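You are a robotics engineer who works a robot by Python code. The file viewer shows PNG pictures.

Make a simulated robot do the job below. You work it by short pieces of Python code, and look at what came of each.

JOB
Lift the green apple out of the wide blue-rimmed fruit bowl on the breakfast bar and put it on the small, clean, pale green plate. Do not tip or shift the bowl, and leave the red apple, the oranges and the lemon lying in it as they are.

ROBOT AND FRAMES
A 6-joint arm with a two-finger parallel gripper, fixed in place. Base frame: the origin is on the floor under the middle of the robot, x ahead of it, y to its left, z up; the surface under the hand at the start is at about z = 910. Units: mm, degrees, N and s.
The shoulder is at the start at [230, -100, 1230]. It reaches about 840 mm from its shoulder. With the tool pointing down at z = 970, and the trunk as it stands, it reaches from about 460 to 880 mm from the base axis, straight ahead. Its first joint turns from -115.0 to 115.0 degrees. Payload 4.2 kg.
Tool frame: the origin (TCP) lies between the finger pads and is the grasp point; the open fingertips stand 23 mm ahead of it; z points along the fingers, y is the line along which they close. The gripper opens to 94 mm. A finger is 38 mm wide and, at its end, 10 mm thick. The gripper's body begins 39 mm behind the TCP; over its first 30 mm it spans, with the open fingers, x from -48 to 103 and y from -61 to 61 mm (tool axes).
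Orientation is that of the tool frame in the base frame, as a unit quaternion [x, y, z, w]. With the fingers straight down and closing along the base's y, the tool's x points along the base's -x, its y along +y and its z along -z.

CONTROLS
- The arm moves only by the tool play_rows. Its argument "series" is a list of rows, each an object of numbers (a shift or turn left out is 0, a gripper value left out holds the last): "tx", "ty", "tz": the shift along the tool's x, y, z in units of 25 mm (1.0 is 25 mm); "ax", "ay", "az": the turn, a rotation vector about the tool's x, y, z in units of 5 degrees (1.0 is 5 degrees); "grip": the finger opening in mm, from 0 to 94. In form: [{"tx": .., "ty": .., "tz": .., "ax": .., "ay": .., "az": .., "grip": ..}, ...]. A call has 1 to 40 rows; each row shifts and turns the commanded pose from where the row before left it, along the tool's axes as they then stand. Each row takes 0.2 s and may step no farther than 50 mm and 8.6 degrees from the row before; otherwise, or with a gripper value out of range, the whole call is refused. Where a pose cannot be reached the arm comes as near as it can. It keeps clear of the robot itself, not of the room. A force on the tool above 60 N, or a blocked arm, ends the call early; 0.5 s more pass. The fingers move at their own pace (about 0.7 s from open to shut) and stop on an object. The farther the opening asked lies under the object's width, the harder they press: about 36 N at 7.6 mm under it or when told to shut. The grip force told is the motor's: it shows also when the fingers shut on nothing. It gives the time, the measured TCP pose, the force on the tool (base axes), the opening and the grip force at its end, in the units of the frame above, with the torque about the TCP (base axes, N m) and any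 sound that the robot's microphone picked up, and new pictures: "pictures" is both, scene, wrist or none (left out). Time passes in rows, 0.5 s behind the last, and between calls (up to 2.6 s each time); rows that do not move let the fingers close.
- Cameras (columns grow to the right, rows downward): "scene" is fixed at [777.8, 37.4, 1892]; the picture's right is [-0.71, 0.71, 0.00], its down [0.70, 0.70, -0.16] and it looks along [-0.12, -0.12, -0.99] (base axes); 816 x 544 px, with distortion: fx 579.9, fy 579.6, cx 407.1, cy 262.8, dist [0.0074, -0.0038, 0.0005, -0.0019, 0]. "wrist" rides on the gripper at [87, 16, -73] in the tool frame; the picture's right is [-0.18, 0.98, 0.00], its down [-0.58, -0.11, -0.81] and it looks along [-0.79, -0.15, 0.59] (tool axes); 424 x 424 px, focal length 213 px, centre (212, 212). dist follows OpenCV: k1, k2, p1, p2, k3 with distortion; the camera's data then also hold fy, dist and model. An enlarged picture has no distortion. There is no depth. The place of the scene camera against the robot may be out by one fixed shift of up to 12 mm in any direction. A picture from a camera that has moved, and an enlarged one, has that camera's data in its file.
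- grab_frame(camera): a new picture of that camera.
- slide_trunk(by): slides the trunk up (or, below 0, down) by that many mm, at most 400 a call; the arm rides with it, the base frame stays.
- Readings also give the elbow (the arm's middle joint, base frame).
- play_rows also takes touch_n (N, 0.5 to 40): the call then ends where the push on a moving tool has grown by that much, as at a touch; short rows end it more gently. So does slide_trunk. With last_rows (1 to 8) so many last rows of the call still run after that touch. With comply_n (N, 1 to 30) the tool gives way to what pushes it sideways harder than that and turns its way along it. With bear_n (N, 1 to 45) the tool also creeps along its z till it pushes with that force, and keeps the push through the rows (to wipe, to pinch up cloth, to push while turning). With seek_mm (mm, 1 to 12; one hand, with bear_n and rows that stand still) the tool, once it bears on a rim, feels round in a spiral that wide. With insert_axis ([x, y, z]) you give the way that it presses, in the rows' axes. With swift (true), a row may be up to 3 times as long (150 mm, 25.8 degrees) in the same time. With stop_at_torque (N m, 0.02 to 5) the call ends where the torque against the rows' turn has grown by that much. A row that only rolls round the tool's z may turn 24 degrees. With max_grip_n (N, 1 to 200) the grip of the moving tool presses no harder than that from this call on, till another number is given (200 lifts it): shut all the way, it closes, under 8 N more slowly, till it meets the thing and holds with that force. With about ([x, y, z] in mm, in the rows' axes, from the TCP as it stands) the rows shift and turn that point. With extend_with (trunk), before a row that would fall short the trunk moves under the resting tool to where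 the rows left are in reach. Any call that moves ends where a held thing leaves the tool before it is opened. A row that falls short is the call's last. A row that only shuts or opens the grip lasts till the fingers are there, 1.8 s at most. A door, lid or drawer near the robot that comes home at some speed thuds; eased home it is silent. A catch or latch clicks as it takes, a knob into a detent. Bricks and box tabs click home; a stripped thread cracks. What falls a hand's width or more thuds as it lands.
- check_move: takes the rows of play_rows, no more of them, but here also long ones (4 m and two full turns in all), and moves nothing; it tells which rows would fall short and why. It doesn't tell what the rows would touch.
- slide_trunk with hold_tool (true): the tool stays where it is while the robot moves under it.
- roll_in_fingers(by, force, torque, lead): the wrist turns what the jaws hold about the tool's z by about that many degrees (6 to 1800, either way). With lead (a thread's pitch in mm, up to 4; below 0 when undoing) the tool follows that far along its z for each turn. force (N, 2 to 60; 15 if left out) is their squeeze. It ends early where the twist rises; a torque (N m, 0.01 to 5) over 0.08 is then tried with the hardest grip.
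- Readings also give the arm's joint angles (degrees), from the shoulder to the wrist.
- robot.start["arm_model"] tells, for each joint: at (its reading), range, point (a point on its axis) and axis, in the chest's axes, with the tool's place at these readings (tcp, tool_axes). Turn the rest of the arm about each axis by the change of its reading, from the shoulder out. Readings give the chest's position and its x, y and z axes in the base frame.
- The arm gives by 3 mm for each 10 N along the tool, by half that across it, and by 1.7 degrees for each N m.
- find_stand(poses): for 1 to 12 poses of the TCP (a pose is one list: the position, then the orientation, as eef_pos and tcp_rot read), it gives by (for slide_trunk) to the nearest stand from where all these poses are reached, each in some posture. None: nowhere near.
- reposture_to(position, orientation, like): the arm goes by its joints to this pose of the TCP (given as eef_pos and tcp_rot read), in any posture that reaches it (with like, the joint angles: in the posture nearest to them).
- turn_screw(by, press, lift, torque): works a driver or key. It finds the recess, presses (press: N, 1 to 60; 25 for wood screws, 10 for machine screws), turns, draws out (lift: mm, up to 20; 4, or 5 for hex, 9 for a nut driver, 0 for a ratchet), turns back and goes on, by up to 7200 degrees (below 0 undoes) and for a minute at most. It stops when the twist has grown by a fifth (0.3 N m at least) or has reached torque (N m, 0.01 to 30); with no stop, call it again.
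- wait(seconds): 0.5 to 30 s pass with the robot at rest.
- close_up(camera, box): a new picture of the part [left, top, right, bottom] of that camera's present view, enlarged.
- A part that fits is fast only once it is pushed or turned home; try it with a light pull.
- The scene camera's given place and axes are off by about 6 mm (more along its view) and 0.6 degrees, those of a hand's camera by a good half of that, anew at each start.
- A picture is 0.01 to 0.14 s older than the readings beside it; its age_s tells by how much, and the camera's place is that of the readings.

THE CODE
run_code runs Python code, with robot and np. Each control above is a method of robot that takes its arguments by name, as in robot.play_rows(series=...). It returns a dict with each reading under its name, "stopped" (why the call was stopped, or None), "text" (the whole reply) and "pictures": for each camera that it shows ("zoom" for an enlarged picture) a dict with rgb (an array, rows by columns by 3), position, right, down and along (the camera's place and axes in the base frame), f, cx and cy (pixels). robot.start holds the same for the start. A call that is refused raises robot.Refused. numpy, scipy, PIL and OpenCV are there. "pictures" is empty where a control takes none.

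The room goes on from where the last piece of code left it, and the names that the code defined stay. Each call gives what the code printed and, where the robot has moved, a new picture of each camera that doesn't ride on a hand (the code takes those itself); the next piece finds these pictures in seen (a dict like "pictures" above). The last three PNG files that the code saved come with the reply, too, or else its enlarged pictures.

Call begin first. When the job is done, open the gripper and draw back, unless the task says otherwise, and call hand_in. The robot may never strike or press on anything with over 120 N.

Request:
begin()

```text
The code runs in /workdir/runs/start0.
clock: 0.0
eef_pos: [554.5, 238.5, 1183.7]
tcp_rot: [0.0, 1.0, 0.0, 0.0]
contact_force: [-0.2, -0.3, -0.6]
ft_torque: [0.02, 0.02, 0.0]
width: 94.0
grip_force: 0.2
joint angles: [-46.3, 28.5, 0.0, 98.6, 0.0, 52.9, 46.3]
elbow: [366.8, 43.0, 1518.4]
trunk travel left (down, up): [-825.0, 165.0]
chest position: [230.2, 0.4, 1229.5]
chest axes: [[1.0, -0.0004, 0.0], [0.0004, 1.0, 0.0], [0.0, 0.0, 1.0]]
at 0 s; pictures: scene
```

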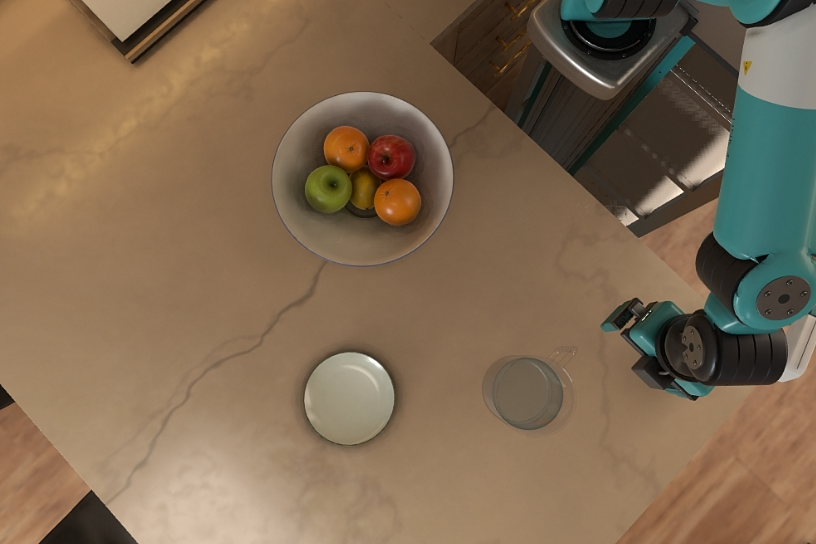

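```python
from PIL import Image
import json
print({k:v for k,v in robot.start.items() if k not in('pictures',)})
r=robot.close_up(camera='scene',box=[262,80,466,276])
z=r['pictures']['zoom']
print({k:v for k,v in z.items() if k!='rgb'}, z['rgb'].shape)
Image.fromarray(z['rgb']).save('bowl0.png')
bowl0=z
r=robot.close_up(camera='scene',box=[280,320,600,470])
z=r['pictures']['zoom']; plate0=z
Image.fromarray(z['rgb']).save('plate0.png')
r=robot.grab_frame(camera='wrist')
z=r['pictures']['wrist']
print({k:v for k,v in z.items() if k!='rgb'})
Image.fromarray(z['rgb']).save('w0.png')
```

```text
{'stopped': None, 'text': 'clock: 0.0\neef_pos: [554.5, 238.5, 1183.7]\ntcp_rot: [0.0, 1.0, 0.0, 0.0]\ncontact_force: [-0.2, -0.3, -0.6]\nft_torque: [0.02, 0.02, 0.0]\nwidth: 94.0\ngrip_force: 0.2\njoint angles: [-46.3, 28.5, 0.0, 98.6, 0.0, 52.9, 46.3]\nelbow: [366.8, 43.0, 1518.4]\ntrunk travel left (down, up): [-825.0, 165.0]\nchest position: [230.2, 0.4, 1229.5]\nchest axes: [[1.0, -0.0004, 0.0], [0.0004, 1.0, 0.0], [0.0, 0.0, 1.0]]', 'clock': 0.0, 'eef_pos': [554.5, 238.5, 1183.7], 'tcp_rot': [0.0, 1.0, 0.0, 0.0], 'contact_force': [-0.2, -0.3, -0.6], 'ft_torque': [0.02, 0.02, 0.0], 'width': 94.0, 'grip_force': 0.2, 'joint angles': [-46.3, 28.5, 0.0, 98.6, 0.0, 52.9, 46.3], 'elbow': [366.8, 43.0, 1518.4], 'trunk travel left (down, up)': [-825.0, 165.0], 'chest position': [230.2, 0.4, 1229.5], 'chest axes': [[1.0, -0.0004, 0.0], [0.0004, 1.0, 0.0], [0.0, 0.0, 1.0]], 'arm_model': {'at': [-46.25, 28.52, 0.0, 98.62, 0.0, 52.86, 46.27], 'range': [[-112.0, 112.0], [-18.0, 155.0], [0.0, 0.0], [2.0, 147.0], [-84.0, 84.0], [-115.0, 115.0], [-172.0, 172.0]], 'point': [[-0.1, -100.0, -99.9], [-0.1, -100.0, 0.1], [34.6, -63.8, 92.3], [137.6, 43.8, 290.0], [281.9, 194.6, 177.7], [323.8, 238.4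, 131.8], [323.8, 238.4, 61.8]], 'axis': [[0.0, 0.0, -1.0], [-0.7224, 0.6915, 0.0], [0.0, 0.0, 0.0], [-0.7224, 0.6915, 0.0], [-0.4174, -0.4362, -0.7972], [-0.7224, 0.6914, 0.0], [0.0, 0.0, -1.0]], 'slides': [False, False, False, False, False, False, False], 'tcp': [323.8, 238.4, -45.2], 'tool_axes': [[-1.0, 0.0003, 0.0], [0.0003, 1.0, 0.0], [0.0, 0.0, -1.0]]}}
{'position': array([ 777.8,   37.4, 1892. ]), 'right': array([-0.7089,  0.7053,  0.    ]), 'down': array([ 0.6958,  0.6993, -0.164 ]), 'along': array([-0.1157, -0.1163, -0.9865]), 'f': 1602.5, 'cx': 526.5, 'cy': 505.3, 'age_s': 0.098} (542, 816, 3)
{'position': array([ 467.1,  255.2, 1257.1]), 'right': array([0.1838, 0.983 , 0.0015]), 'down': array([ 0.5813, -0.11  ,  0.8062]), 'along': array([ 0.7926, -0.1473, -0.5916]), 'f': 213.3, 'cx': 212.0, 'cy': 212.0, 'age_s': 0.084}
at 0 s; pictures: bowl0.png, plate0.png, w0.png
```

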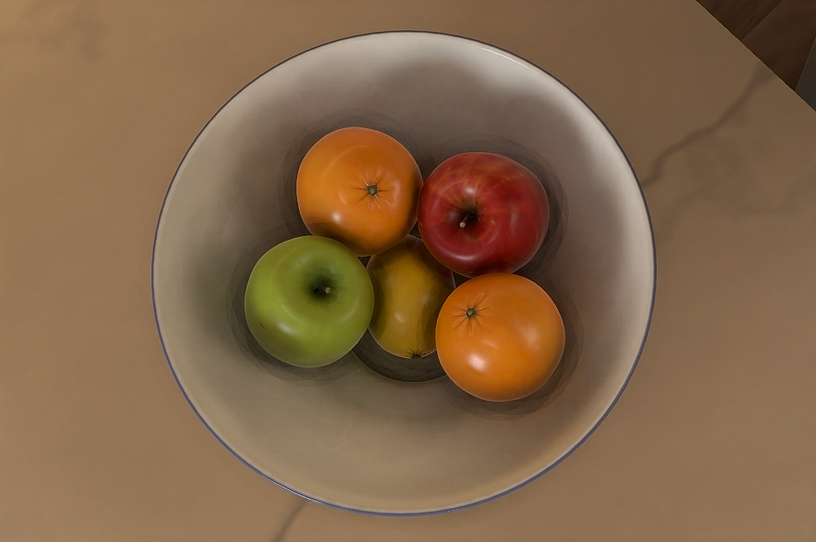

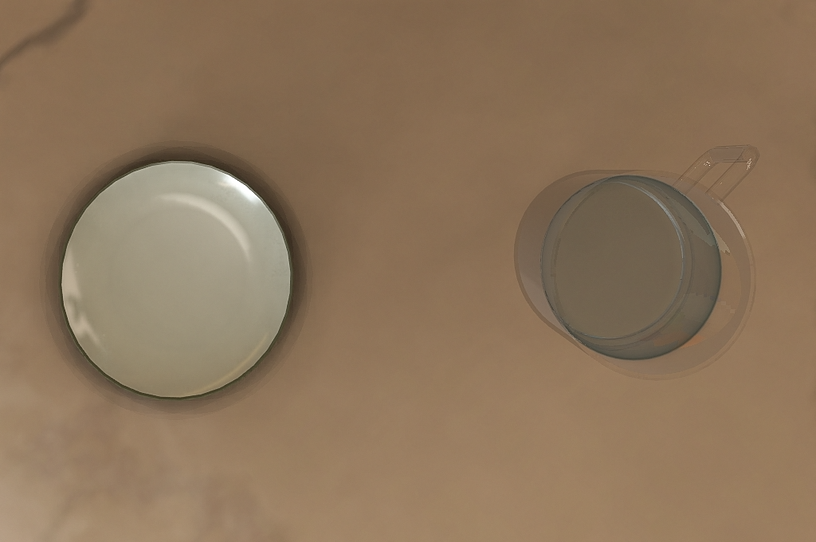

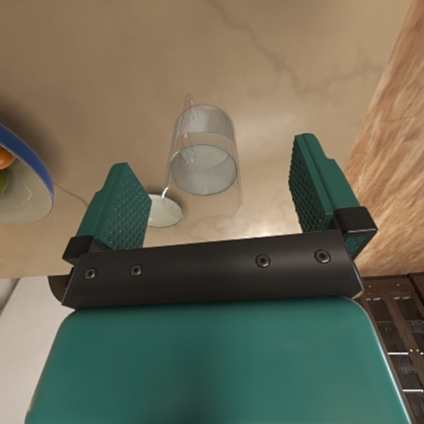

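```python
from scipy.spatial.transform import Rotation as R
def ray(p,u,v):
    d=np.array(p['along'])+np.array(p['right'])*(u-p['cx'])/p['f']+np.array(p['down'])*(v-p['cy'])/p['f']
    return np.array(p['position'],float), d/np.linalg.norm(d)
def onz(p,u,v,z):
    o,d=ray(p,u,v); return o+d*(z-o[2])/d[2]
def proj(p,X):
    q=np.array(X,float)-p['position']
    w=q@p['along']
    return np.array([p['cx']+p['f']*(q@p['right'])/w,p['cy']+p['f']*(q@p['down'])/w])
np.set_printoptions(precision=1,suppress=True)
for n,(u,v,rr) in dict(green=(309,301,65),or1=(358,190,63),red=(483,214,64),or2=(500,337,64),lemon=(410,297,45)).items():
    P=onz(bowl0,u,v,970); d=np.linalg.norm(P-bowl0['position'])
    print(n,P,2*rr*d/bowl0['f'])
for z in (970,990,1010):
    pts=[onz(bowl0,u,v,z) for u,v in [(152,275),(657,275),(405,31),(405,516)]]
    print(z,pts,np.linalg.norm(pts[0]-pts[1]),np.linalg.norm(pts[2]-pts[3]))
pts=[onz(plate0,u,v,925) for u,v in [(61,280),(292,280),(176,160),(176,399)]]
print(pts,np.mean(pts,0),np.linalg.norm(pts[0]-pts[1]))
print('jug',onz(plate0,600,255,910),onz(plate0,650,275,1080))
```

```text
green [ 674.5 -250.2  970. ] 78.7965282814626
or1 [ 605.8 -279.6  970. ] 77.84305960954688
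red [ 562.9 -215.6  970. ] 78.27269114401598
or2 [ 609.4 -154.2  970. ] 76.41147363970481
lemon [ 630.1 -209.5  970. ] 54.24412652715287
970 [array([ 729.9, -328. ,  970. ]), array([ 516. , -115.2,  970. ]), array([ 514.5, -332.9,  970. ]), array([ 724.3, -116.7,  970. ])] 301.73542446154795 301.2846434516757
990 [array([ 730.9, -320.1,  990. ]), array([ 521.7, -111.9,  990. ]), array([ 520.2, -324.9,  990. ]), array([ 725.5, -113.4,  990. ])] 295.19018748841256 294.74918480847236
1010 [array([ 732. , -312.2, 1010. ]), array([ 527.4, -108.6, 1010. ]), array([ 525.9, -316.9, 1010. ]), array([ 726.6, -110.1, 1010. ])] 288.64495051527695 288.21372616526895
[array([940.9, -35.9, 925. ]), array([836.5,  68. , 925. ]), array([836.4, -38.7, 925. ]), array([939.6,  68.5, 925. ])] [888.4  15.5 925. ] 147.3542204177543
jug [684.4 198.3 910. ] [ 689.2  196.6 1080. ]
at 0 s; pictures: none, as the robot has not moved
```

```python
state={'pos':np.array(robot.start['eef_pos']),'rot':R.from_quat(robot.start['tcp_rot'])}
def upd(r):
    state['pos']=np.array(r['eef_pos'],float); state['rot']=R.from_quat(r['tcp_rot']); state['last']=r
def down(yaw=0,tilt=None):
    q=R.from_euler('z',yaw,degrees=True)*R.from_quat([0,1,0,0])
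    return q
def rows_to(pos,rot=None,step=25,astep=6,p0=None,r0=None,grip=None):
    p0=state['pos'] if p0 is None else np.array(p0,float); r0=state['rot'] if r0 is None else r0
    rot=r0 if rot is None else rot
    pos=np.array(pos,float)
    rv=(r0.inv()*rot).as_rotvec()
    n=int(max(1,np.ceil(np.linalg.norm(pos-p0)/step),np.ceil(np.degrees(np.linalg.norm(rv))/astep)))
    rows=[]; rc=r0
    for i in range(n):
        d=rc.inv().apply((pos-p0)/n)/25; a=np.degrees(rv/n)/5
        row=dict(tx=float(d[0]),ty=float(d[1]),tz=float(d[2]),ax=float(a[0]),ay=float(a[1]),az=float(a[2]))
        if grip is not None: row['grip']=grip
        rows.append(row); rc=rc*R.from_rotvec(rv/n)
    return rows
def show(r):
    print({k:r.get(k) for k in ('stopped','eef_pos','tcp_rot','contact_force','ft_torque','width','grip_force','joint angles','elbow')})
    for l in r['text'].split('\n'):
        if 'sound' in l.lower() or 'short' in l.lower() or 'heard' in l.lower(): print(l)
def go(pos,rot=None,step=25,astep=6,**kw):
    r=robot.play_rows(series=rows_to(pos,rot,step,astep),**kw); upd(r); show(r); return r
def wpic(name,scale=2):
    z=robot.grab_frame(camera='wrist')['pictures']['wrist']
    Image.fromarray(z['rgb']).resize((424*scale,424*scale),Image.BICUBIC).save(name+'.png'); return z
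rows=rows_to([554,100,1200],down(0))+rows_to([600,-220,1170],down(0),p0=[554,100,1200],r0=down(0))
print(robot.check_move(series=rows)['text'])
print(robot.find_stand(poses=[[888,15,960,0,1,0,0],[675,-250,975,0,1,0,0],[888,15,1100,0,1,0,0],[675,-250,1120,0,1,0,0]])['text'])
```

```text
every row is in reach
by: None
at 0 s; pictures: scene
```

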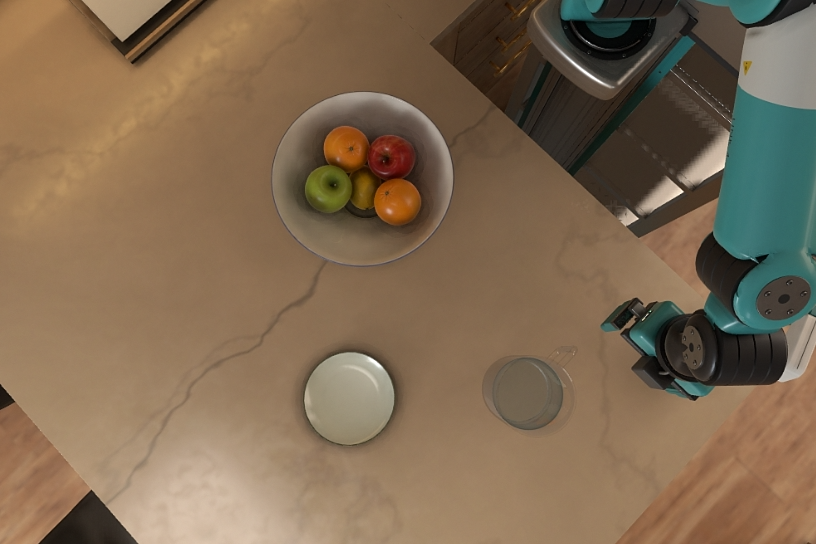

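```python
go([554,100,1200],down(0))
go([620,-220,1170],down(0))
wA=wpic('wA')
for P in ([888,15,960],[888,15,1050],[875,15,960],[675,-250,975]):
    print(P,robot.find_stand(poses=[P+[0,1,0,0]])['text'])
```

```text
{'stopped': None, 'eef_pos': [554.8, 98.4, 1198.4], 'tcp_rot': [0.0, 1.0, 0.0, 0.0], 'contact_force': [-0.2, 0.9, -1.4], 'ft_torque': [0.0, 0.04, -0.04], 'width': 94.0, 'grip_force': 0.1, 'joint angles': [-31.5, 15.2, 0.0, 117.1, -0.1, 47.6, 31.6], 'elbow': [335.0, -32.2, 1557.2]}
{'stopped': None, 'eef_pos': [617.0, -218.2, 1173.0], 'tcp_rot': [0.0, 1.0, 0.0, 0.0], 'contact_force': [0.0, 0.0, -0.4], 'ft_torque': [-0.01, -0.01, 0.04], 'width': 94.0, 'grip_force': 0.0, 'joint angles': [17.0, 21.2, 0.0, 114.0, -0.1, 44.9, -17.0], 'elbow': [382.7, -145.2, 1541.5]}
[888, 15, 960] by: None
[888, 15, 1050] by: None
[875, 15, 960] by: None
[675, -250, 975] by: 0.0
at 5 s; pictures: scene, wA.png
```

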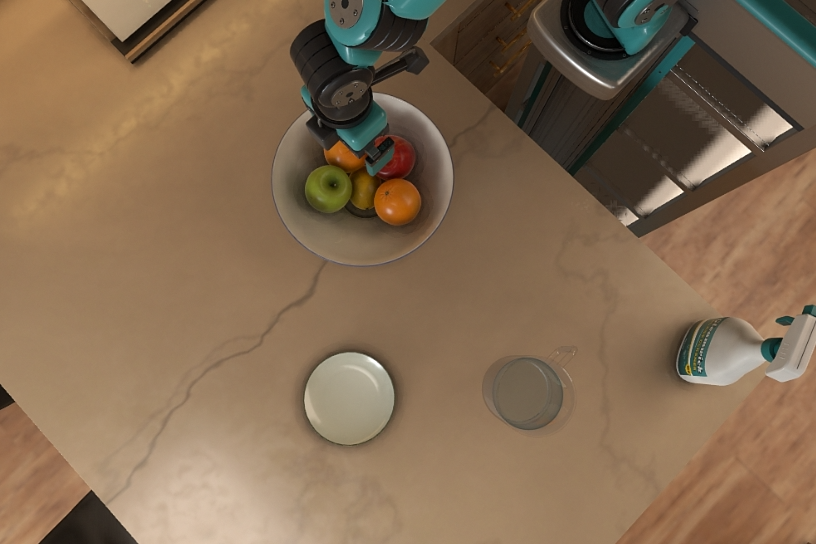

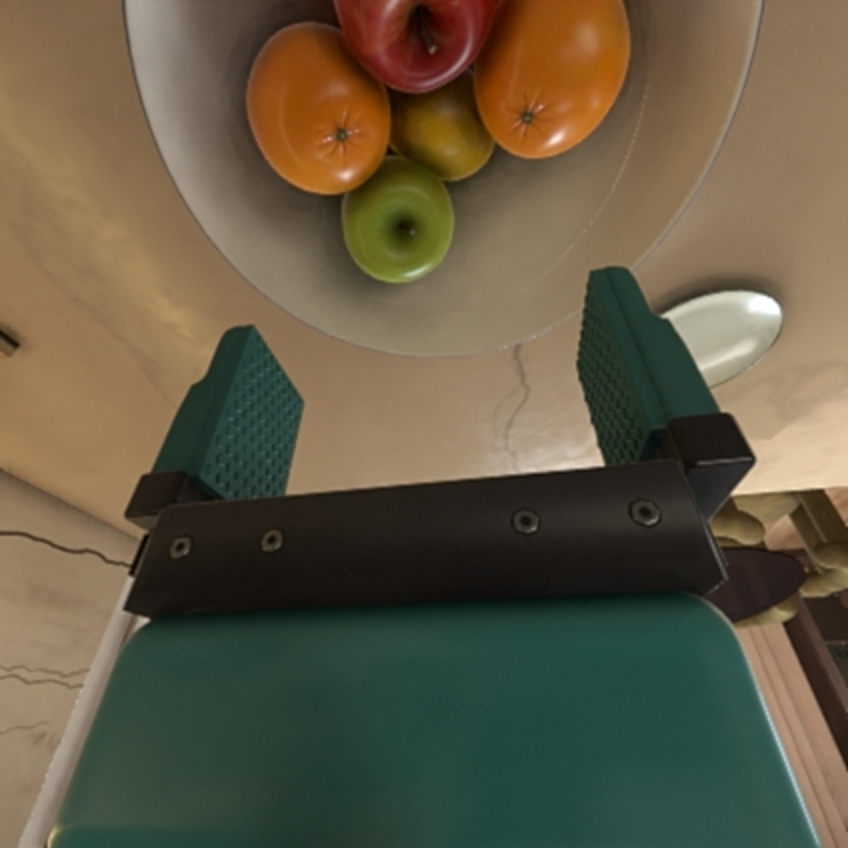

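```python
r=robot.wait(seconds=0.5); upd(r); show(r)
print(wA['position'])
wA=wpic('wA')
print(wA['position'])
go([560,-220,1110],down(0))
r=robot.wait(seconds=0.5); upd(r); show(r)
wB=wpic('wB')
go([630,-170,1110],down(-45))
r=robot.wait(seconds=0.5); upd(r); show(r)
wC=wpic('wC')
```

```text
{'stopped': None, 'eef_pos': [617.1, -218.3, 1172.8], 'tcp_rot': [0.0, 1.0, 0.0, 0.0], 'contact_force': [0.9, -0.8, 0.1], 'ft_torque': [-0.02, -0.04, 0.02], 'width': 94.0, 'grip_force': 0.1, 'joint angles': [17.0, 21.2, 0.0, 114.0, 0.0, 44.8, -17.0], 'elbow': [382.7, -145.2, 1541.5]}
[ 528.5 -200.9 1245.5]
[ 528.6 -200.9 1245.3]
{'stopped': None, 'eef_pos': [561.1, -220.9, 1111.0], 'tcp_rot': [0.0, 1.0, 0.0, 0.0], 'contact_force': [0.2, 0.6, -0.8], 'ft_torque': [-0.01, 0.0, 0.02], 'width': 94.0, 'grip_force': 0.0, 'joint angles': [20.1, 22.2, 0.0, 128.0, 0.0, 29.8, -20.0], 'elbow': [386.1, -155.6, 1538.6]}
{'stopped': None, 'eef_pos': [560.8, -220.5, 1111.1], 'tcp_rot': [0.0, 1.0, 0.0, 0.0], 'contact_force': [0.0, 0.0, 0.4], 'ft_torque': [-0.01, -0.02, -0.01], 'width': 94.0, 'grip_force': 0.1, 'joint angles': [20.0, 22.2, 0.0, 128.0, 0.0, 29.8, -20.0], 'elbow': [386.1, -155.6, 1538.6]}
{'stopped': None, 'eef_pos': [631.6, -168.8, 1109.9], 'tcp_rot': [0.385, 0.923, 0.001, -0.002], 'contact_force': [0.1, -0.5, -0.2], 'ft_torque': [0.01, 0.02, 0.02], 'width': 94.0, 'grip_force': 0.1, 'joint angles': [9.7, 28.5, 0.0, 116.4, 0.0, 35.3, 35.6], 'elbow': [423.4, -135.4, 1520.9]}
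{'stopped': None, 'eef_pos': [631.5, -168.9, 1110.1], 'tcp_rot': [0.384, 0.923, 0.001, -0.001], 'contact_force': [0.0, -0.3, 1.0], 'ft_torque': [0.01, 0.0, 0.0], 'width': 94.0, 'grip_force': 0.0, 'joint angles': [9.8, 28.4, 0.0, 116.4, -0.1, 35.2, 35.4], 'elbow': [423.4, -135.4, 1520.9]}
at 10 s; pictures: scene, wA.png, wB.png, wC.png
```

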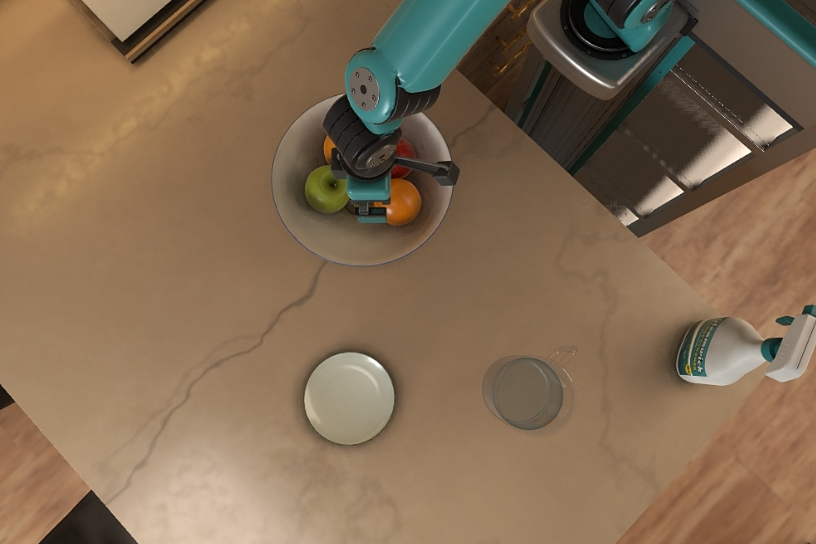

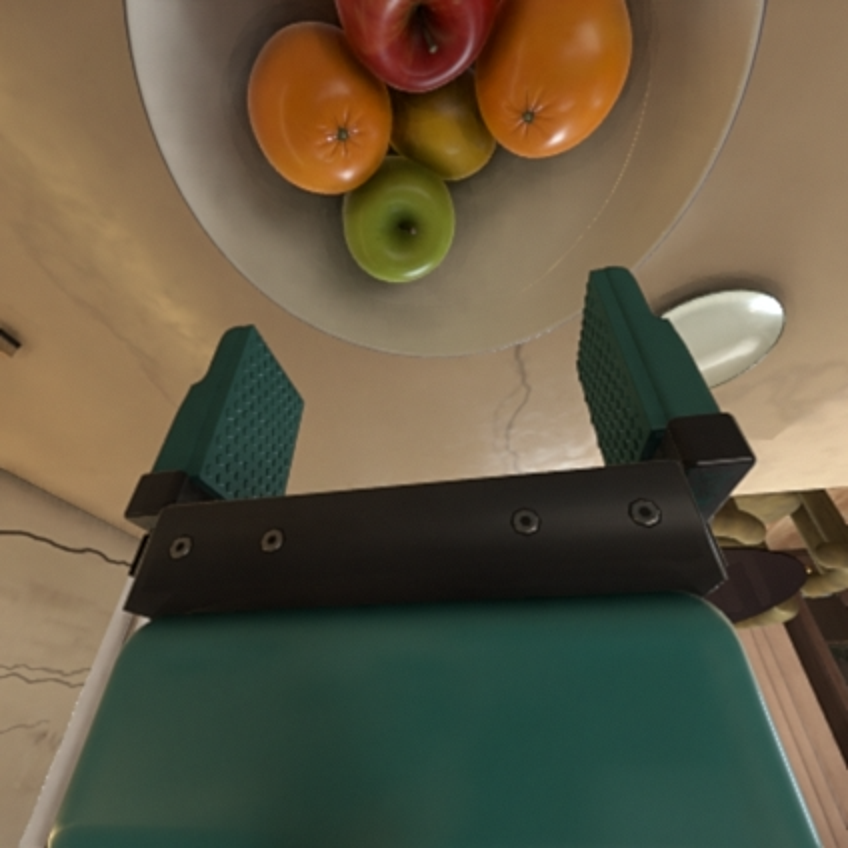

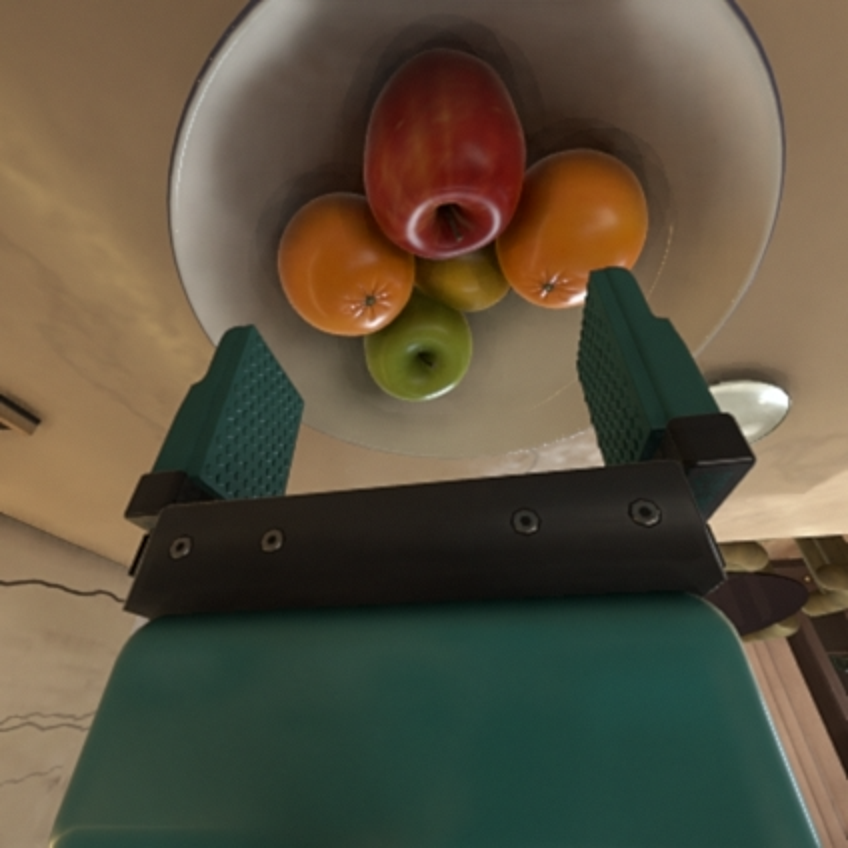

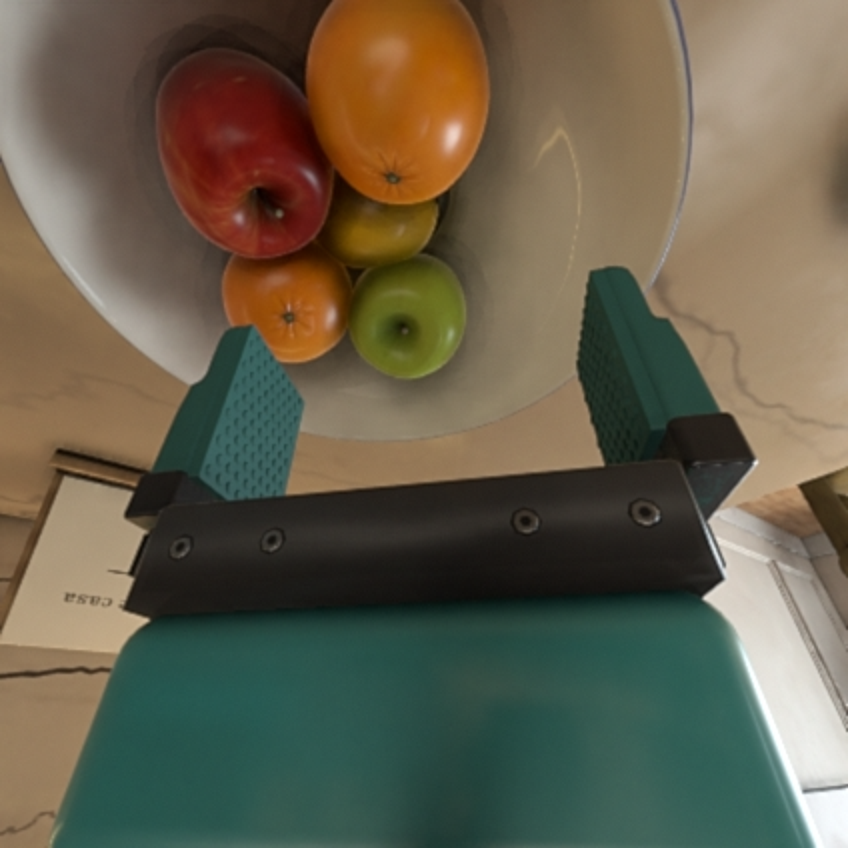

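```python
from scipy.optimize import least_squares
def tri(obs):
    A=np.zeros((3,3));b=np.zeros(3);rs=[]
    for p,u,v in obs:
        o,d=ray(p,u,v);M=np.eye(3)-np.outer(d,d);A+=M;b+=M@o;rs.append((o,M))
    X=np.linalg.solve(A,b);return X,np.array([np.linalg.norm(M@(X-o)) for o,M in rs])
H=lambda p,u,v:(p,u/2,v/2)
S={'or1':[(343,134),(370,300),(289,318),(372,190)],'or2':[(528,118),(550,286),(393,178),(471,313)],'green':[(413,230),(432,361),(405,329),(328,291)],'red':[(433,49),(457,240),(279,213),(462,225)]}
for k,s in S.items():
    o=[H(wA,*s[0]),H(wB,*s[1]),H(wC,*s[2])]
    X,e=tri(o); print(k,X,e,'scene at that z',onz(bowl0,*s[3],X[2]),tri(o+[(bowl0,*s[3])]))
def sph(obs,x0):
    rs=[ray(*o) for o in obs]
    f=lambda x:[np.linalg.norm(np.cross(x[:3]-o,d))-x[3] for o,d in rs]
    s=least_squares(f,x0);return s.x,np.abs(s.fun).max()
G=[H(wA,*q) for q in [(343,220),(455,218),(398,282),(400,156),(360,263),(440,262),(440,177)]]+[H(wB,*q) for q in [(365,348),(472,345),(418,401),(382,387),(458,382),(455,308)]]+[H(wC,*q) for q in [(350,318),(466,315),(408,379),(415,254),(368,364),(450,358),(452,272),(364,273)]]
print('green',sph(G,[675,-250,970,38]))
O1=[H(wA,*q) for q in [(248,95),(305,21),(335,194),(392,115),(275,163)]]+[H(wB,*q) for q in [(278,258),(340,192),(352,336),(300,312),(405,305)]]+[H(wC,*q) for q in [(223,292),(295,362),(351,295),(335,345)]]
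print('or1',sph(O1,[605,-280,970,38]))
O2=[H(wA,*q) for q in [(476,85),(535,157),(632,35),(600,120)]]+[H(wB,*q) for q in [(648,218),(583,149),(497,245),(555,308)]]+[H(wC,*q) for q in [(306,75),(490,90),(405,204),(340,175),(462,172)]]
print('or2',sph(O2,[605,-150,970,38]))
rim=[H(wA,*q) for q in [(125,10),(150,125),(215,250),(330,338),(440,356),(560,325),(690,207),(750,75),(765,5)]]+[H(wB,*q) for q in [(169,200),(200,75),(255,5),(205,330),(440,457),(720,330),(785,160),(740,5)]]+[H(wC,*q) for q in [(5,170),(90,297),(180,380),(385,440),(530,404),(670,243),(692,125),(676,5)]]
def circ(obs,x0):
    f=lambda x:[np.linalg.norm(onz(*o,x[2])[:2]-x[:2])-x[3] for o in obs]
    s=least_squares(f,x0);return s.x,s.fun
print('rim',circ(rim,[626,-218,1000,147]))
```

```text
or1 [ 605.4 -257.4 1002.5] [1.  1.2 1.1] scene at that z [ 606.  -262.6 1002.5] (array([ 605.9, -259.1, 1001.7]), array([2.4, 1.7, 0.3, 3.6]))
or2 [ 615.5 -166.3 1001.2] [1.3 1.4 0.9] scene at that z [ 616.9 -169.6 1001.2] (array([ 615.9, -167.1, 1001. ]), array([1.7, 1.9, 0.3, 2.6]))
green [ 664.4 -234.8  994.4] [1.9 1.9 1.2] scene at that z [ 665.3 -239.1  994.4] (array([ 665. , -236.1,  993.8]), array([2.8, 2.1, 0.5, 3.1]))
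red [ 582.5 -208.3  998.8] [1.4 1.2 0.3] scene at that z [ 583.  -211.6  998.8] (array([ 582.7, -209.1,  998.8]), array([2.2, 0.7, 0.4, 2.4]))
green (array([ 671.9, -245.3,  970.5,   36.8]), np.float64(1.7181787197723892))
or1 (array([ 605.3, -272.5,  969.5,   37.6]), np.float64(1.5335255479997443))
or2 (array([ 607.4, -151.5,  970.6,   37.7]), np.float64(1.2317223909384651))
rim (array([ 625.4, -211.6, 1002.7,  143.3]), array([-0.8, -0.5,  2.8,  3.6,  0. ,  1.5,  2.8,  1.7,  1.4, -0.4,  0.1,
       -0.6, -0.9, -2.9, -0.4, -0. ,  0.8, -0. , -2.4,  1.7, -0.1, -1.2,
       -1.8, -2.1, -2.1]))
at 10 s; pictures: none, as the robot has not moved
```

```python
def pose(yaw,lean=0,leandir=0):
    # fingers point toward azimuth leandir by lean degrees
    ax=np.array([np.sin(np.radians(leandir)),-np.cos(np.radians(leandir)),0])
    return R.from_rotvec(ax*np.radians(lean))*down(yaw)
print(pose(0,10,0).apply([0,0,1])*100)
for yaw in (0,-90,-140):
  for lean in (5,10,15,20):
    q=list(map(float,pose(yaw,lean,10).as_quat()))
    print(yaw,lean,robot.find_stand(poses=[[886,20,965]+q,[886,20,1040]+q])['text'])
go([672,-245,1075],down(-8))
r=robot.wait(seconds=0.5); upd(r); show(r)
wD=wpic('wD')
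zD=robot.close_up(camera='wrist',box=[110,0,310,200])['pictures']['zoom']; Image.fromarray(zD['rgb']).save('zD.png'); print(zD['rgb'].shape)
```

```text
[ 17.4   0.  -98.5]
0 5 by: None
0 10 by: None
0 15 by: 0.0
0 20 by: 0.0
-90 5 by: None
-90 10 by: None
-90 15 by: 0.0
-90 20 by: 0.0
-140 5 by: None
-140 10 by: None
-140 15 by: 0.0
-140 20 by: 0.0
{'stopped': None, 'eef_pos': [671.2, -245.2, 1071.9], 'tcp_rot': [0.068, 0.998, 0.0, 0.002], 'contact_force': [0.3, 0.1, 0.4], 'ft_torque': [0.03, -0.01, -0.02], 'width': 94.0, 'grip_force': 0.0, 'joint angles': [18.2, 39.4, 0.0, 104.1, 0.0, 36.3, -10.3], 'elbow': [469.7, -178.3, 1478.4]}
{'stopped': None, 'eef_pos': [671.2, -245.0, 1072.3], 'tcp_rot': [0.071, 0.997, -0.002, 0.003], 'contact_force': [0.6, -0.1, -0.5], 'ft_torque': [-0.01, 0.0, -0.01], 'width': 94.0, 'grip_force': 0.1, 'joint angles': [18.2, 39.3, 0.0, 104.2, 0.1, 36.2, -10.2], 'elbow': [465.5, -175.5, 1477.6]}
(424, 424, 3)
at 12 s; pictures: scene, wD.png, zD.png
```

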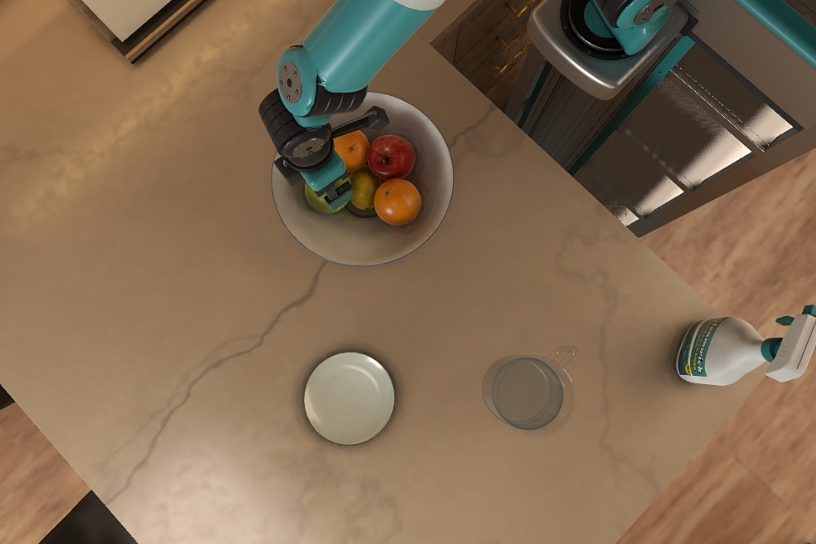

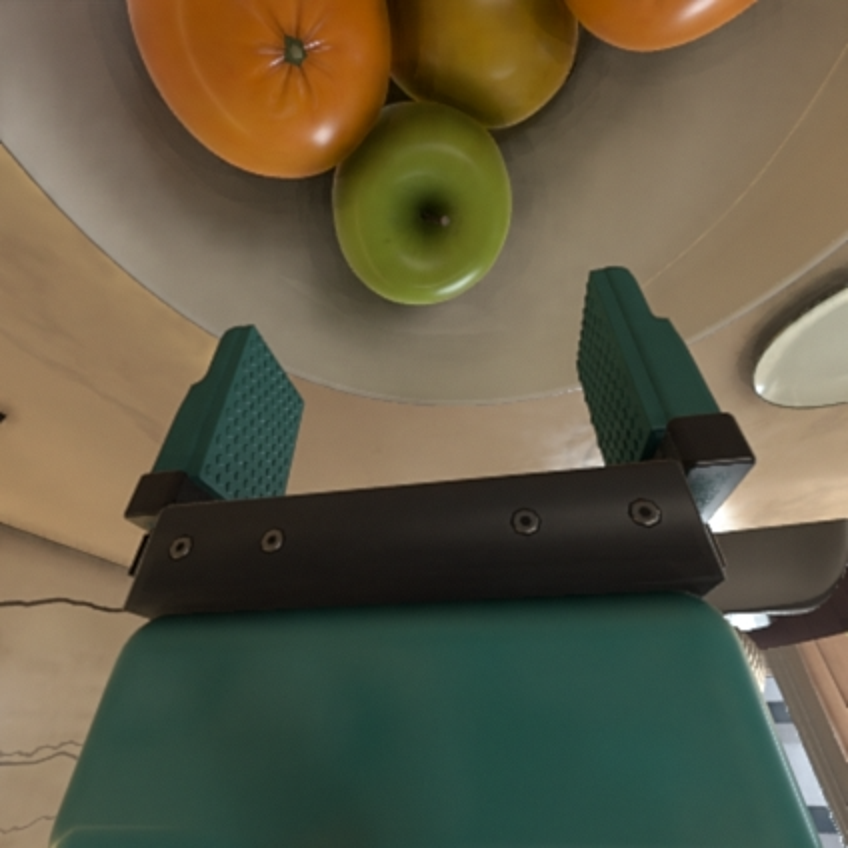

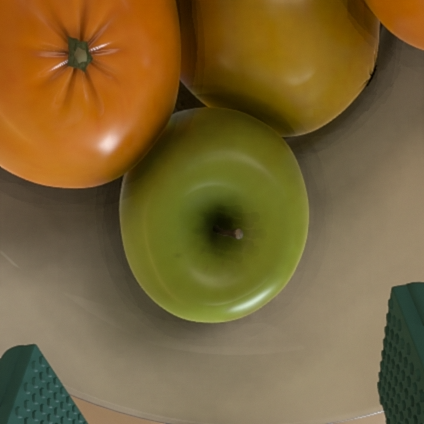

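```python
for sx in (19,-19):
  for sy in (-47,47):
    print(sx,sy,2*proj(wD,state['pos']+state['rot'].apply([sx,sy,23])))
print('cam in tool',state['rot'].inv().apply(wD['position']-state['pos']))
GD=[H(wD,*q) for q in [(333,200),(512,202),(420,305),(420,101),(360,278),(485,275),(490,132),(345,250)]]
print('green',sph(G+GD,[675,-250,970,38]))
print('stem',tri([H(wA,413,230),H(wC,405,329),H(wD,444,220)]), 'dimple',tri([H(wA,404,227),H(wB,424,357),H(wC,403,328),H(wD,428,213)]))
O1D=[H(wD,*q) for q in [(130,10),(175,115),(290,178),(375,125),(391,50)]]
print('or1',sph(O1+O1D,[605,-280,970,38]))
print('or1 stem',tri([H(wA,343,134),H(wB,370,300),H(wC,289,318),H(wD,294,51)]))
L=[H(wD,*q) for q in [(578,40),(550,100),(495,128)]]+[H(wC,*q) for q in [(438,210),(420,252),(360,268)]]+[H(wA,*q) for q in [(490,160),(450,181)]]
for z in (945,955): print(z,[onz(*o,z) for o in L],[onz(bowl0,u,v,z) for u,v in [(417,357),(367,290),(455,290),(410,236)]])
```

```text
19 -47 [244.8 317.8]
19 47 [593.2 262.7]
-19 -47 [300.5 402.2]
-19 47 [577.6 367.8]
cam in tool [ 87.2  16.8 -72.2]
green (array([ 672.1, -245.3,  970.4,   36.7]), np.float64(1.8975304026259963))
stem (array([ 663.6, -233.7,  998.2]), array([0.7, 0.4, 0.8])) dimple (array([ 665.7, -240.5,  987.4]), array([1.4, 1.1, 1. , 0.7]))
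or1 (array([ 605.6, -272.6,  969.1,   37.7]), np.float64(1.8632796489423171))
or1 stem (array([ 605.9, -257.7, 1002.1]), array([1.1, 1.3, 1.1, 0.7]))
945 [array([ 644.2, -177.8,  945. ]), array([ 659.1, -188.8,  945. ]), array([ 661.6, -210.8,  945. ]), array([ 655.9, -190.1,  945. ]), array([ 661.8, -217. ,  945. ]), array([ 636.8, -247.4,  945. ]), array([ 656. , -181.4,  945. ]), array([ 664. , -208.5,  945. ])] [array([ 649.4, -186.1,  945. ]), array([ 641.7, -238. ,  945. ]), array([ 603.5, -199.9,  945. ]), array([ 599. , -244.1,  945. ])]
955 [array([ 641.3, -179.7,  955. ]), array([ 655.5, -190.2,  955. ]), array([ 657.9, -211.1,  955. ]), array([ 652.7, -186.1,  955. ]), array([ 658.4, -211.9,  955. ]), array([ 634.4, -241. ,  955. ]), array([ 651.8, -182. ,  955. ]), array([ 659.5, -208.3,  955. ])] [array([ 650.8, -183.7,  955. ]), array([ 643.1, -235.1,  955. ]), array([ 605.3, -197.4,  955. ]), array([ 600.9, -241.2,  955. ])]
at 12 s; pictures: none, as the robot has not moved
```

```python
A=np.array([672.3,-245.6,970.4]); BC=np.array([625.4,-212.])
# bowl wall: arc through foot ring and rim, tangent to the oranges
p1=np.array([36,919.]);p2=np.array([143,1003.]);m=(p1+p2)/2;nn=np.array([-(p2-p1)[1],(p2-p1)[0]]);hl=np.linalg.norm(nn)/2;nn/=2*hl
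from scipy.optimize import brentq
Rw=brentq(lambda Rw:Rw-np.linalg.norm(m+nn*np.sqrt(Rw**2-hl**2)-[63.3,969.8])-37.7,100,900);Cw=m+nn*np.sqrt(Rw**2-hl**2);print(Rw,Cw)
def clear(P):
    rr=np.linalg.norm(P[:,:2]-BC,axis=1)
    wall=Rw-np.hypot(rr-Cw[0],P[:,2]-Cw[1])
    o1=np.linalg.norm(P-[605.6,-272.8,969.3],axis=1)-38
    o2=np.linalg.norm(P-[607.4,-151.5,970.6],axis=1)-38
    d=P-[627,-211,949];ax=np.array([.66,.75,0]);t=np.clip(d@ax,-10,10)
    le=np.linalg.norm(d-np.outer(t,ax),axis=1)-29
    return np.array([wall.min(),o1.min(),o2.min(),le.min()])
def fingers(pos,rot,w):
    g=np.array([[x,s*(w/2+t),z] for x in np.linspace(-19,19,7) for s in(-1,1) for t in(0,5,10) for z in np.linspace(-25,23,9)])
    return pos+rot.apply(g)
for w in (88,):
  for yaw in (0,-4,-8,-12):
    for lean,ld in ((0,0),(8,-30),(8,-60),(8,-90)):
      for back in (14,):
        rot=pose(yaw,lean,ld); pos=A+rot.apply([-2,0,-back])
        print(w,yaw,lean,ld,back,clear(fingers(pos,rot,w)),clear(fingers(pos,rot,74)))
```

```text
156.30809256709054 [   2.6 1071.7]
88 0 0 0 14 [ 1.8 14.5 24.5 -3.9] [ 5.5 12.7 29.2 -4. ]
88 0 8 -30 14 [ 5.7 14.2 23.5 -4.7] [ 9.2 12.4 28.2 -4.7]
88 0 8 -60 14 [ 6.9 14.6 23.4 -5.7] [10.2 12.8 28.1 -5.6]
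88 0 8 -90 14 [ 6.7 14.6 23.9 -6.4] [ 9.9 12.8 28.5 -6.3]
88 -4 0 0 14 [ 2.6 11.2 26.9 -1.1] [ 6.3 10.  30.9 -1.4]
88 -4 8 -30 14 [ 6.3 11.  25.8 -1.6] [ 9.7  9.7 29.9 -1.8]
88 -4 8 -60 14 [ 7.7 11.3 25.8 -2.6] [10.9 10.  29.8 -2.7]
88 -4 8 -90 14 [ 7.7 11.3 26.3 -3.4] [10.8 10.  30.3 -3.5]
88 -8 0 0 14 [ 3.6  8.  29.5  1.9] [ 7.1  7.3 32.9  0.9]
88 -8 8 -30 14 [ 7.   7.7 28.4  1.6] [10.3  7.1 31.9  0.8]
88 -8 8 -60 14 [ 8.6  8.1 28.5  0.6] [11.6  7.4 31.8  0. ]
88 -8 8 -90 14 [ 8.8  8.1 29.  -0.3] [11.7  7.4 32.3 -0.7]
88 -12 0 0 14 [ 4.6  4.8 32.5  4.9] [ 7.9  4.7 35.2  3.3]
88 -12 8 -30 14 [ 7.8  4.5 31.4  4.8] [11.   4.4 34.2  3.4]
88 -12 8 -60 14 [ 9.5  4.9 31.5  3.8] [12.5  4.7 34.2  2.6]
88 -12 8 -90 14 [ 9.9  4.9 32.   2.9] [12.7  4.8 34.6  1.8]
at 12 s; pictures: none, as the robot has not moved
```

```python
gr=pose(-11,3,-30); gp=A+gr.apply([-2.5,0,-14])
print(gp,clear(fingers(gp,gr,88)))
pre=gp+gr.apply([0,0,-48])
r=robot.play_rows(series=rows_to(pre,gr,step=10,grip=88)+[{}]*3);upd(r);show(r)
print('err',state['pos']-pre, np.degrees((gr.inv()*state['rot']).as_rotvec()))
wE=wpic('wE')
from PIL import ImageDraw
im=Image.open('wE.png');d=ImageDraw.Draw(im)
for sy in(-1,1):
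    pts=[tuple(2*proj(wE,gp+gr.apply([sx,sy*(44+t),23]))) for sx,t in((19,0),(19,10),(-19,10),(-19,0),(19,0))]
    d.line(pts,fill='red')
c=2*proj(wE,A);d.ellipse([c[0]-3,c[1]-3,c[0]+3,c[1]+3],fill='blue')
im.save('wE.png')
```

```text
[ 674.1 -245.7  984.5] [ 5.3  6.1 32.1  4.4]
{'stopped': None, 'eef_pos': [672.5, -245.6, 1033.1], 'tcp_rot': [0.094, 0.995, -0.013, 0.021], 'contact_force': [-0.4, 0.5, 1.6], 'ft_torque': [-0.04, -0.02, 0.01], 'width': 87.9, 'grip_force': 0.0, 'joint angles': [17.7, 43.4, 0.0, 105.7, 1.0, 28.2, -7.3], 'elbow': [483.1, -180.5, 1461.4]}
err [ 0.6 -1.1  0.7] [ 0.3  0.3 -0.2]
at 13 s; pictures: scene, wE.png
```

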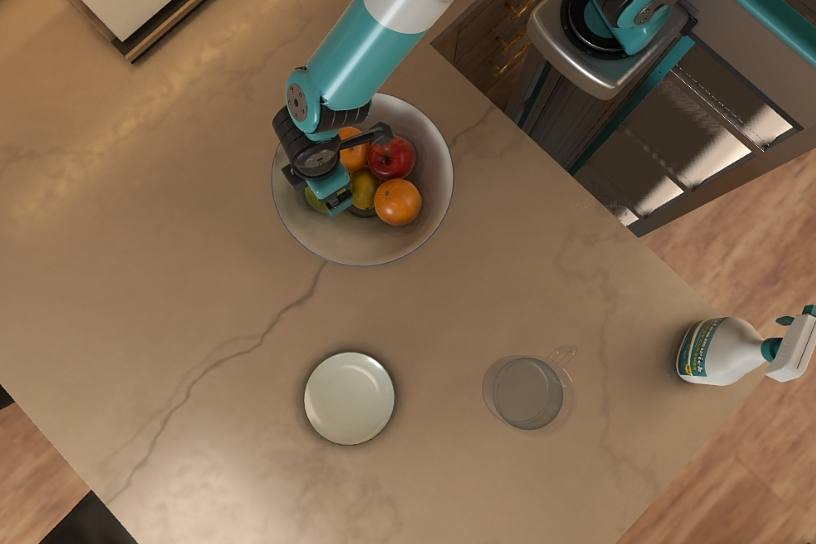

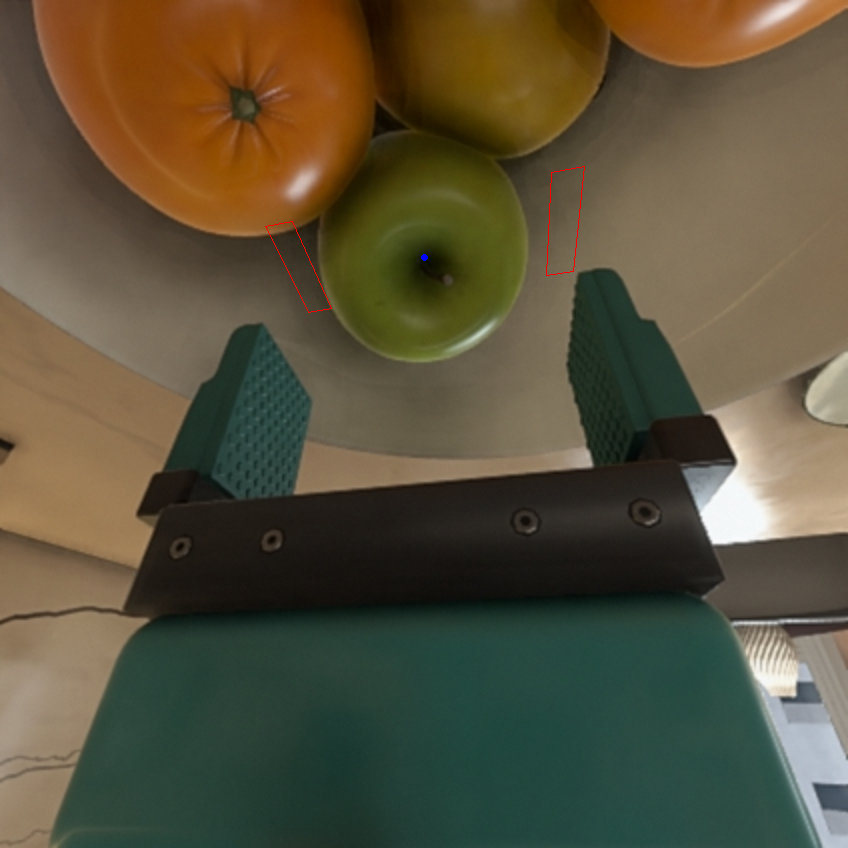

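```python
r=go(gp+gr.apply([0,0,-16]),gr,step=4,touch_n=3)
r=robot.wait(seconds=0.5); upd(r); show(r)
wF=wpic('wF')
```

```text
{'stopped': None, 'eef_pos': [673.5, -243.3, 1002.0], 'tcp_rot': [0.094, 0.995, -0.008, 0.025], 'contact_force': [-0.2, 0.9, 0.7], 'ft_torque': [-0.02, -0.01, 0.0], 'width': 87.9, 'grip_force': 0.1, 'joint angles': [17.7, 47.7, 0.0, 105.2, 0.4, 24.3, -7.1], 'elbow': [500.0, -187.1, 1436.5]}
{'stopped': None, 'eef_pos': [673.4, -243.2, 1002.0], 'tcp_rot': [0.094, 0.995, -0.008, 0.025], 'contact_force': [-0.5, -0.4, -0.5], 'ft_torque': [0.0, -0.02, 0.0], 'width': 87.9, 'grip_force': 0.0, 'joint angles': [17.7, 47.7, 0.0, 105.2, 0.4, 24.3, -7.1], 'elbow': [500.0, -187.1, 1436.5]}
at 16 s; pictures: scene, wF.png
```

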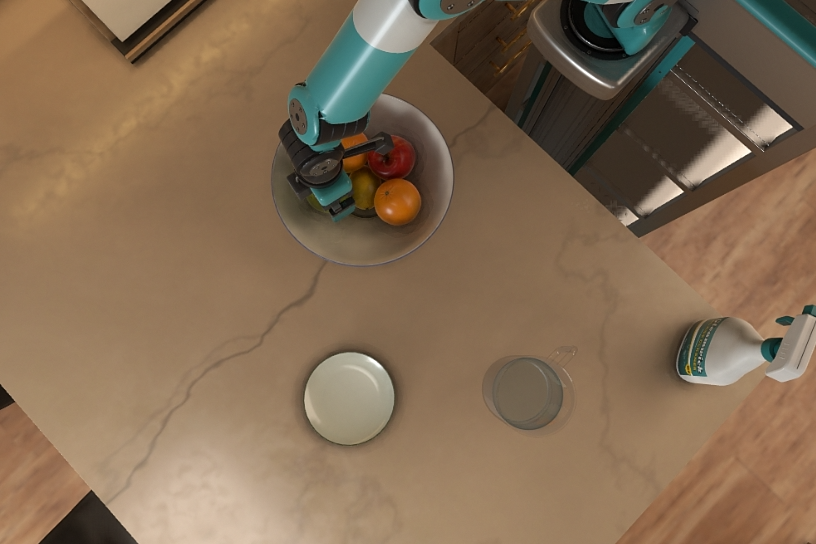

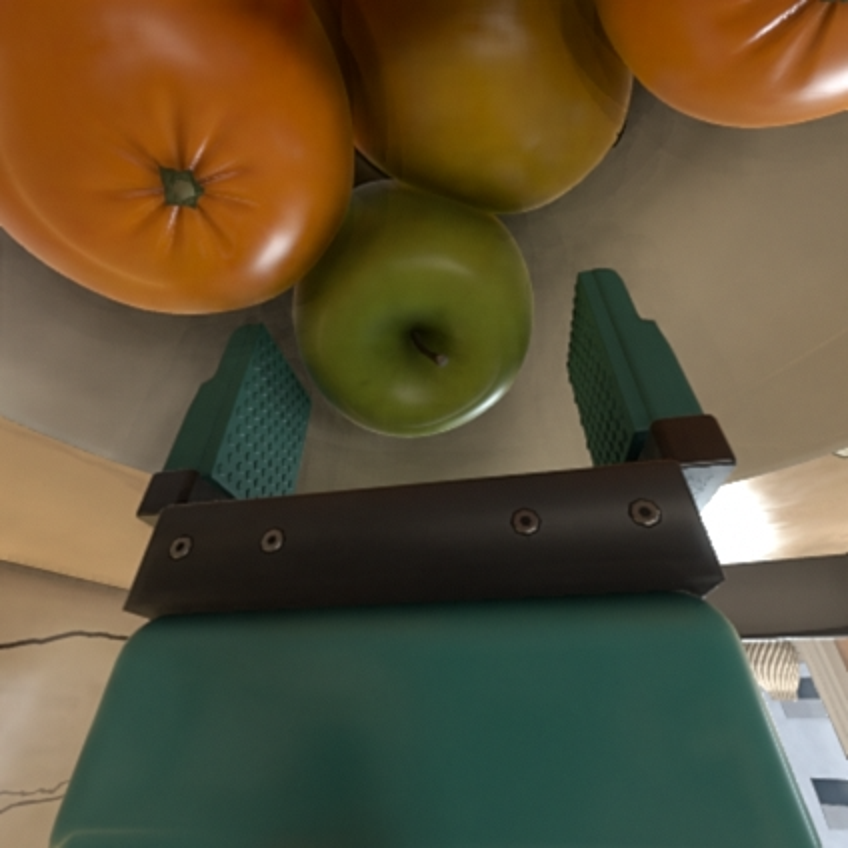

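```python
GE=[H(wE,*q) for q in [(318,250),(528,245),(422,362),(350,334),(495,330),(505,172),(400,130)]]
GF=[H(wF,*q) for q in [(292,310),(533,308),(410,437),(330,402),(498,400),(510,228),(380,180)]]
for nm,o in (('all',G+GD+GE+GF),('DEF',GD+GE+GF)):
    x,e=sph(o,[675,-250,970,38]);print(nm,x,e,'in tool',state['rot'].inv().apply(x[:3]-state['pos']))
rs=[ray(*o) for o in GF]
s=least_squares(lambda x:[np.linalg.norm(np.cross(np.r_[x[:2],970.5]-o,d))-x[2] for o,d in rs],[672,-245,37]);print(s.x,s.fun,state['rot'].inv().apply(np.r_[s.x[:2],970.5]-state['pos']))
```

```text
all [ 672.5 -245.7  969.2   36.8] 2.3035232052684194 in tool [ 2.1 -2.3 32.8]
DEF [ 673.9 -246.3  966.7   37.3] 1.6831695980249535 in tool [ 0.7 -2.5 35.4]
[ 670.4 -244.3   35.9] [-0.9 -0.8  0.7  0.   0.1  0.2  0.7] [ 4.3 -1.2 31.3]
at 16 s; pictures: none, as the robot has not moved
```

```python
tgt=state['pos']+state['rot'].apply([0,-2,19.5])
print(tgt,clear(fingers(tgt,state['rot'],88)))
r=go(state['pos']+state['rot'].apply([0,-2,4]),None,step=3,touch_n=2.5)
if not r['stopped']: r=go(tgt,None,step=2,touch_n=2.5)
r=robot.wait(seconds=0.5); upd(r); show(r)
wG=wpic('wG')
```

```text
[ 674.  -245.6  982.5] [ 3.8  5.9 31.6  3.7]
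{'stopped': None, 'eef_pos': [673.8, -246.7, 999.1], 'tcp_rot': [0.094, 0.995, -0.008, 0.024], 'contact_force': [0.4, -0.2, -0.1], 'ft_torque': [0.0, 0.03, 0.01], 'width': 87.9, 'grip_force': 0.1, 'joint angles': [18.1, 48.3, 0.0, 105.1, 0.4, 23.9, -7.4], 'elbow': [501.3, -190.8, 1433.2]}
{'stopped': None, 'eef_pos': [673.1, -247.2, 981.6], 'tcp_rot': [0.094, 0.995, -0.008, 0.024], 'contact_force': [0.0, -0.4, 0.5], 'ft_torque': [-0.01, 0.01, -0.05], 'width': 87.9, 'grip_force': 0.0, 'joint angles': [18.1, 50.4, 0.0, 104.6, 0.4, 22.2, -7.4], 'elbow': [507.8, -191.7, 1424.2]}
{'stopped': None, 'eef_pos': [673.2, -247.2, 981.8], 'tcp_rot': [0.094, 0.995, -0.008, 0.025], 'contact_force': [0.3, 0.0, -0.1], 'ft_torque': [-0.02, 0.03, 0.0], 'width': 87.9, 'grip_force': 0.0, 'joint angles': [18.1, 50.4, 0.0, 104.6, 0.4, 22.2, -7.4], 'elbow': [507.8, -191.7, 1424.2]}
at 19 s; pictures: scene, wG.png
```

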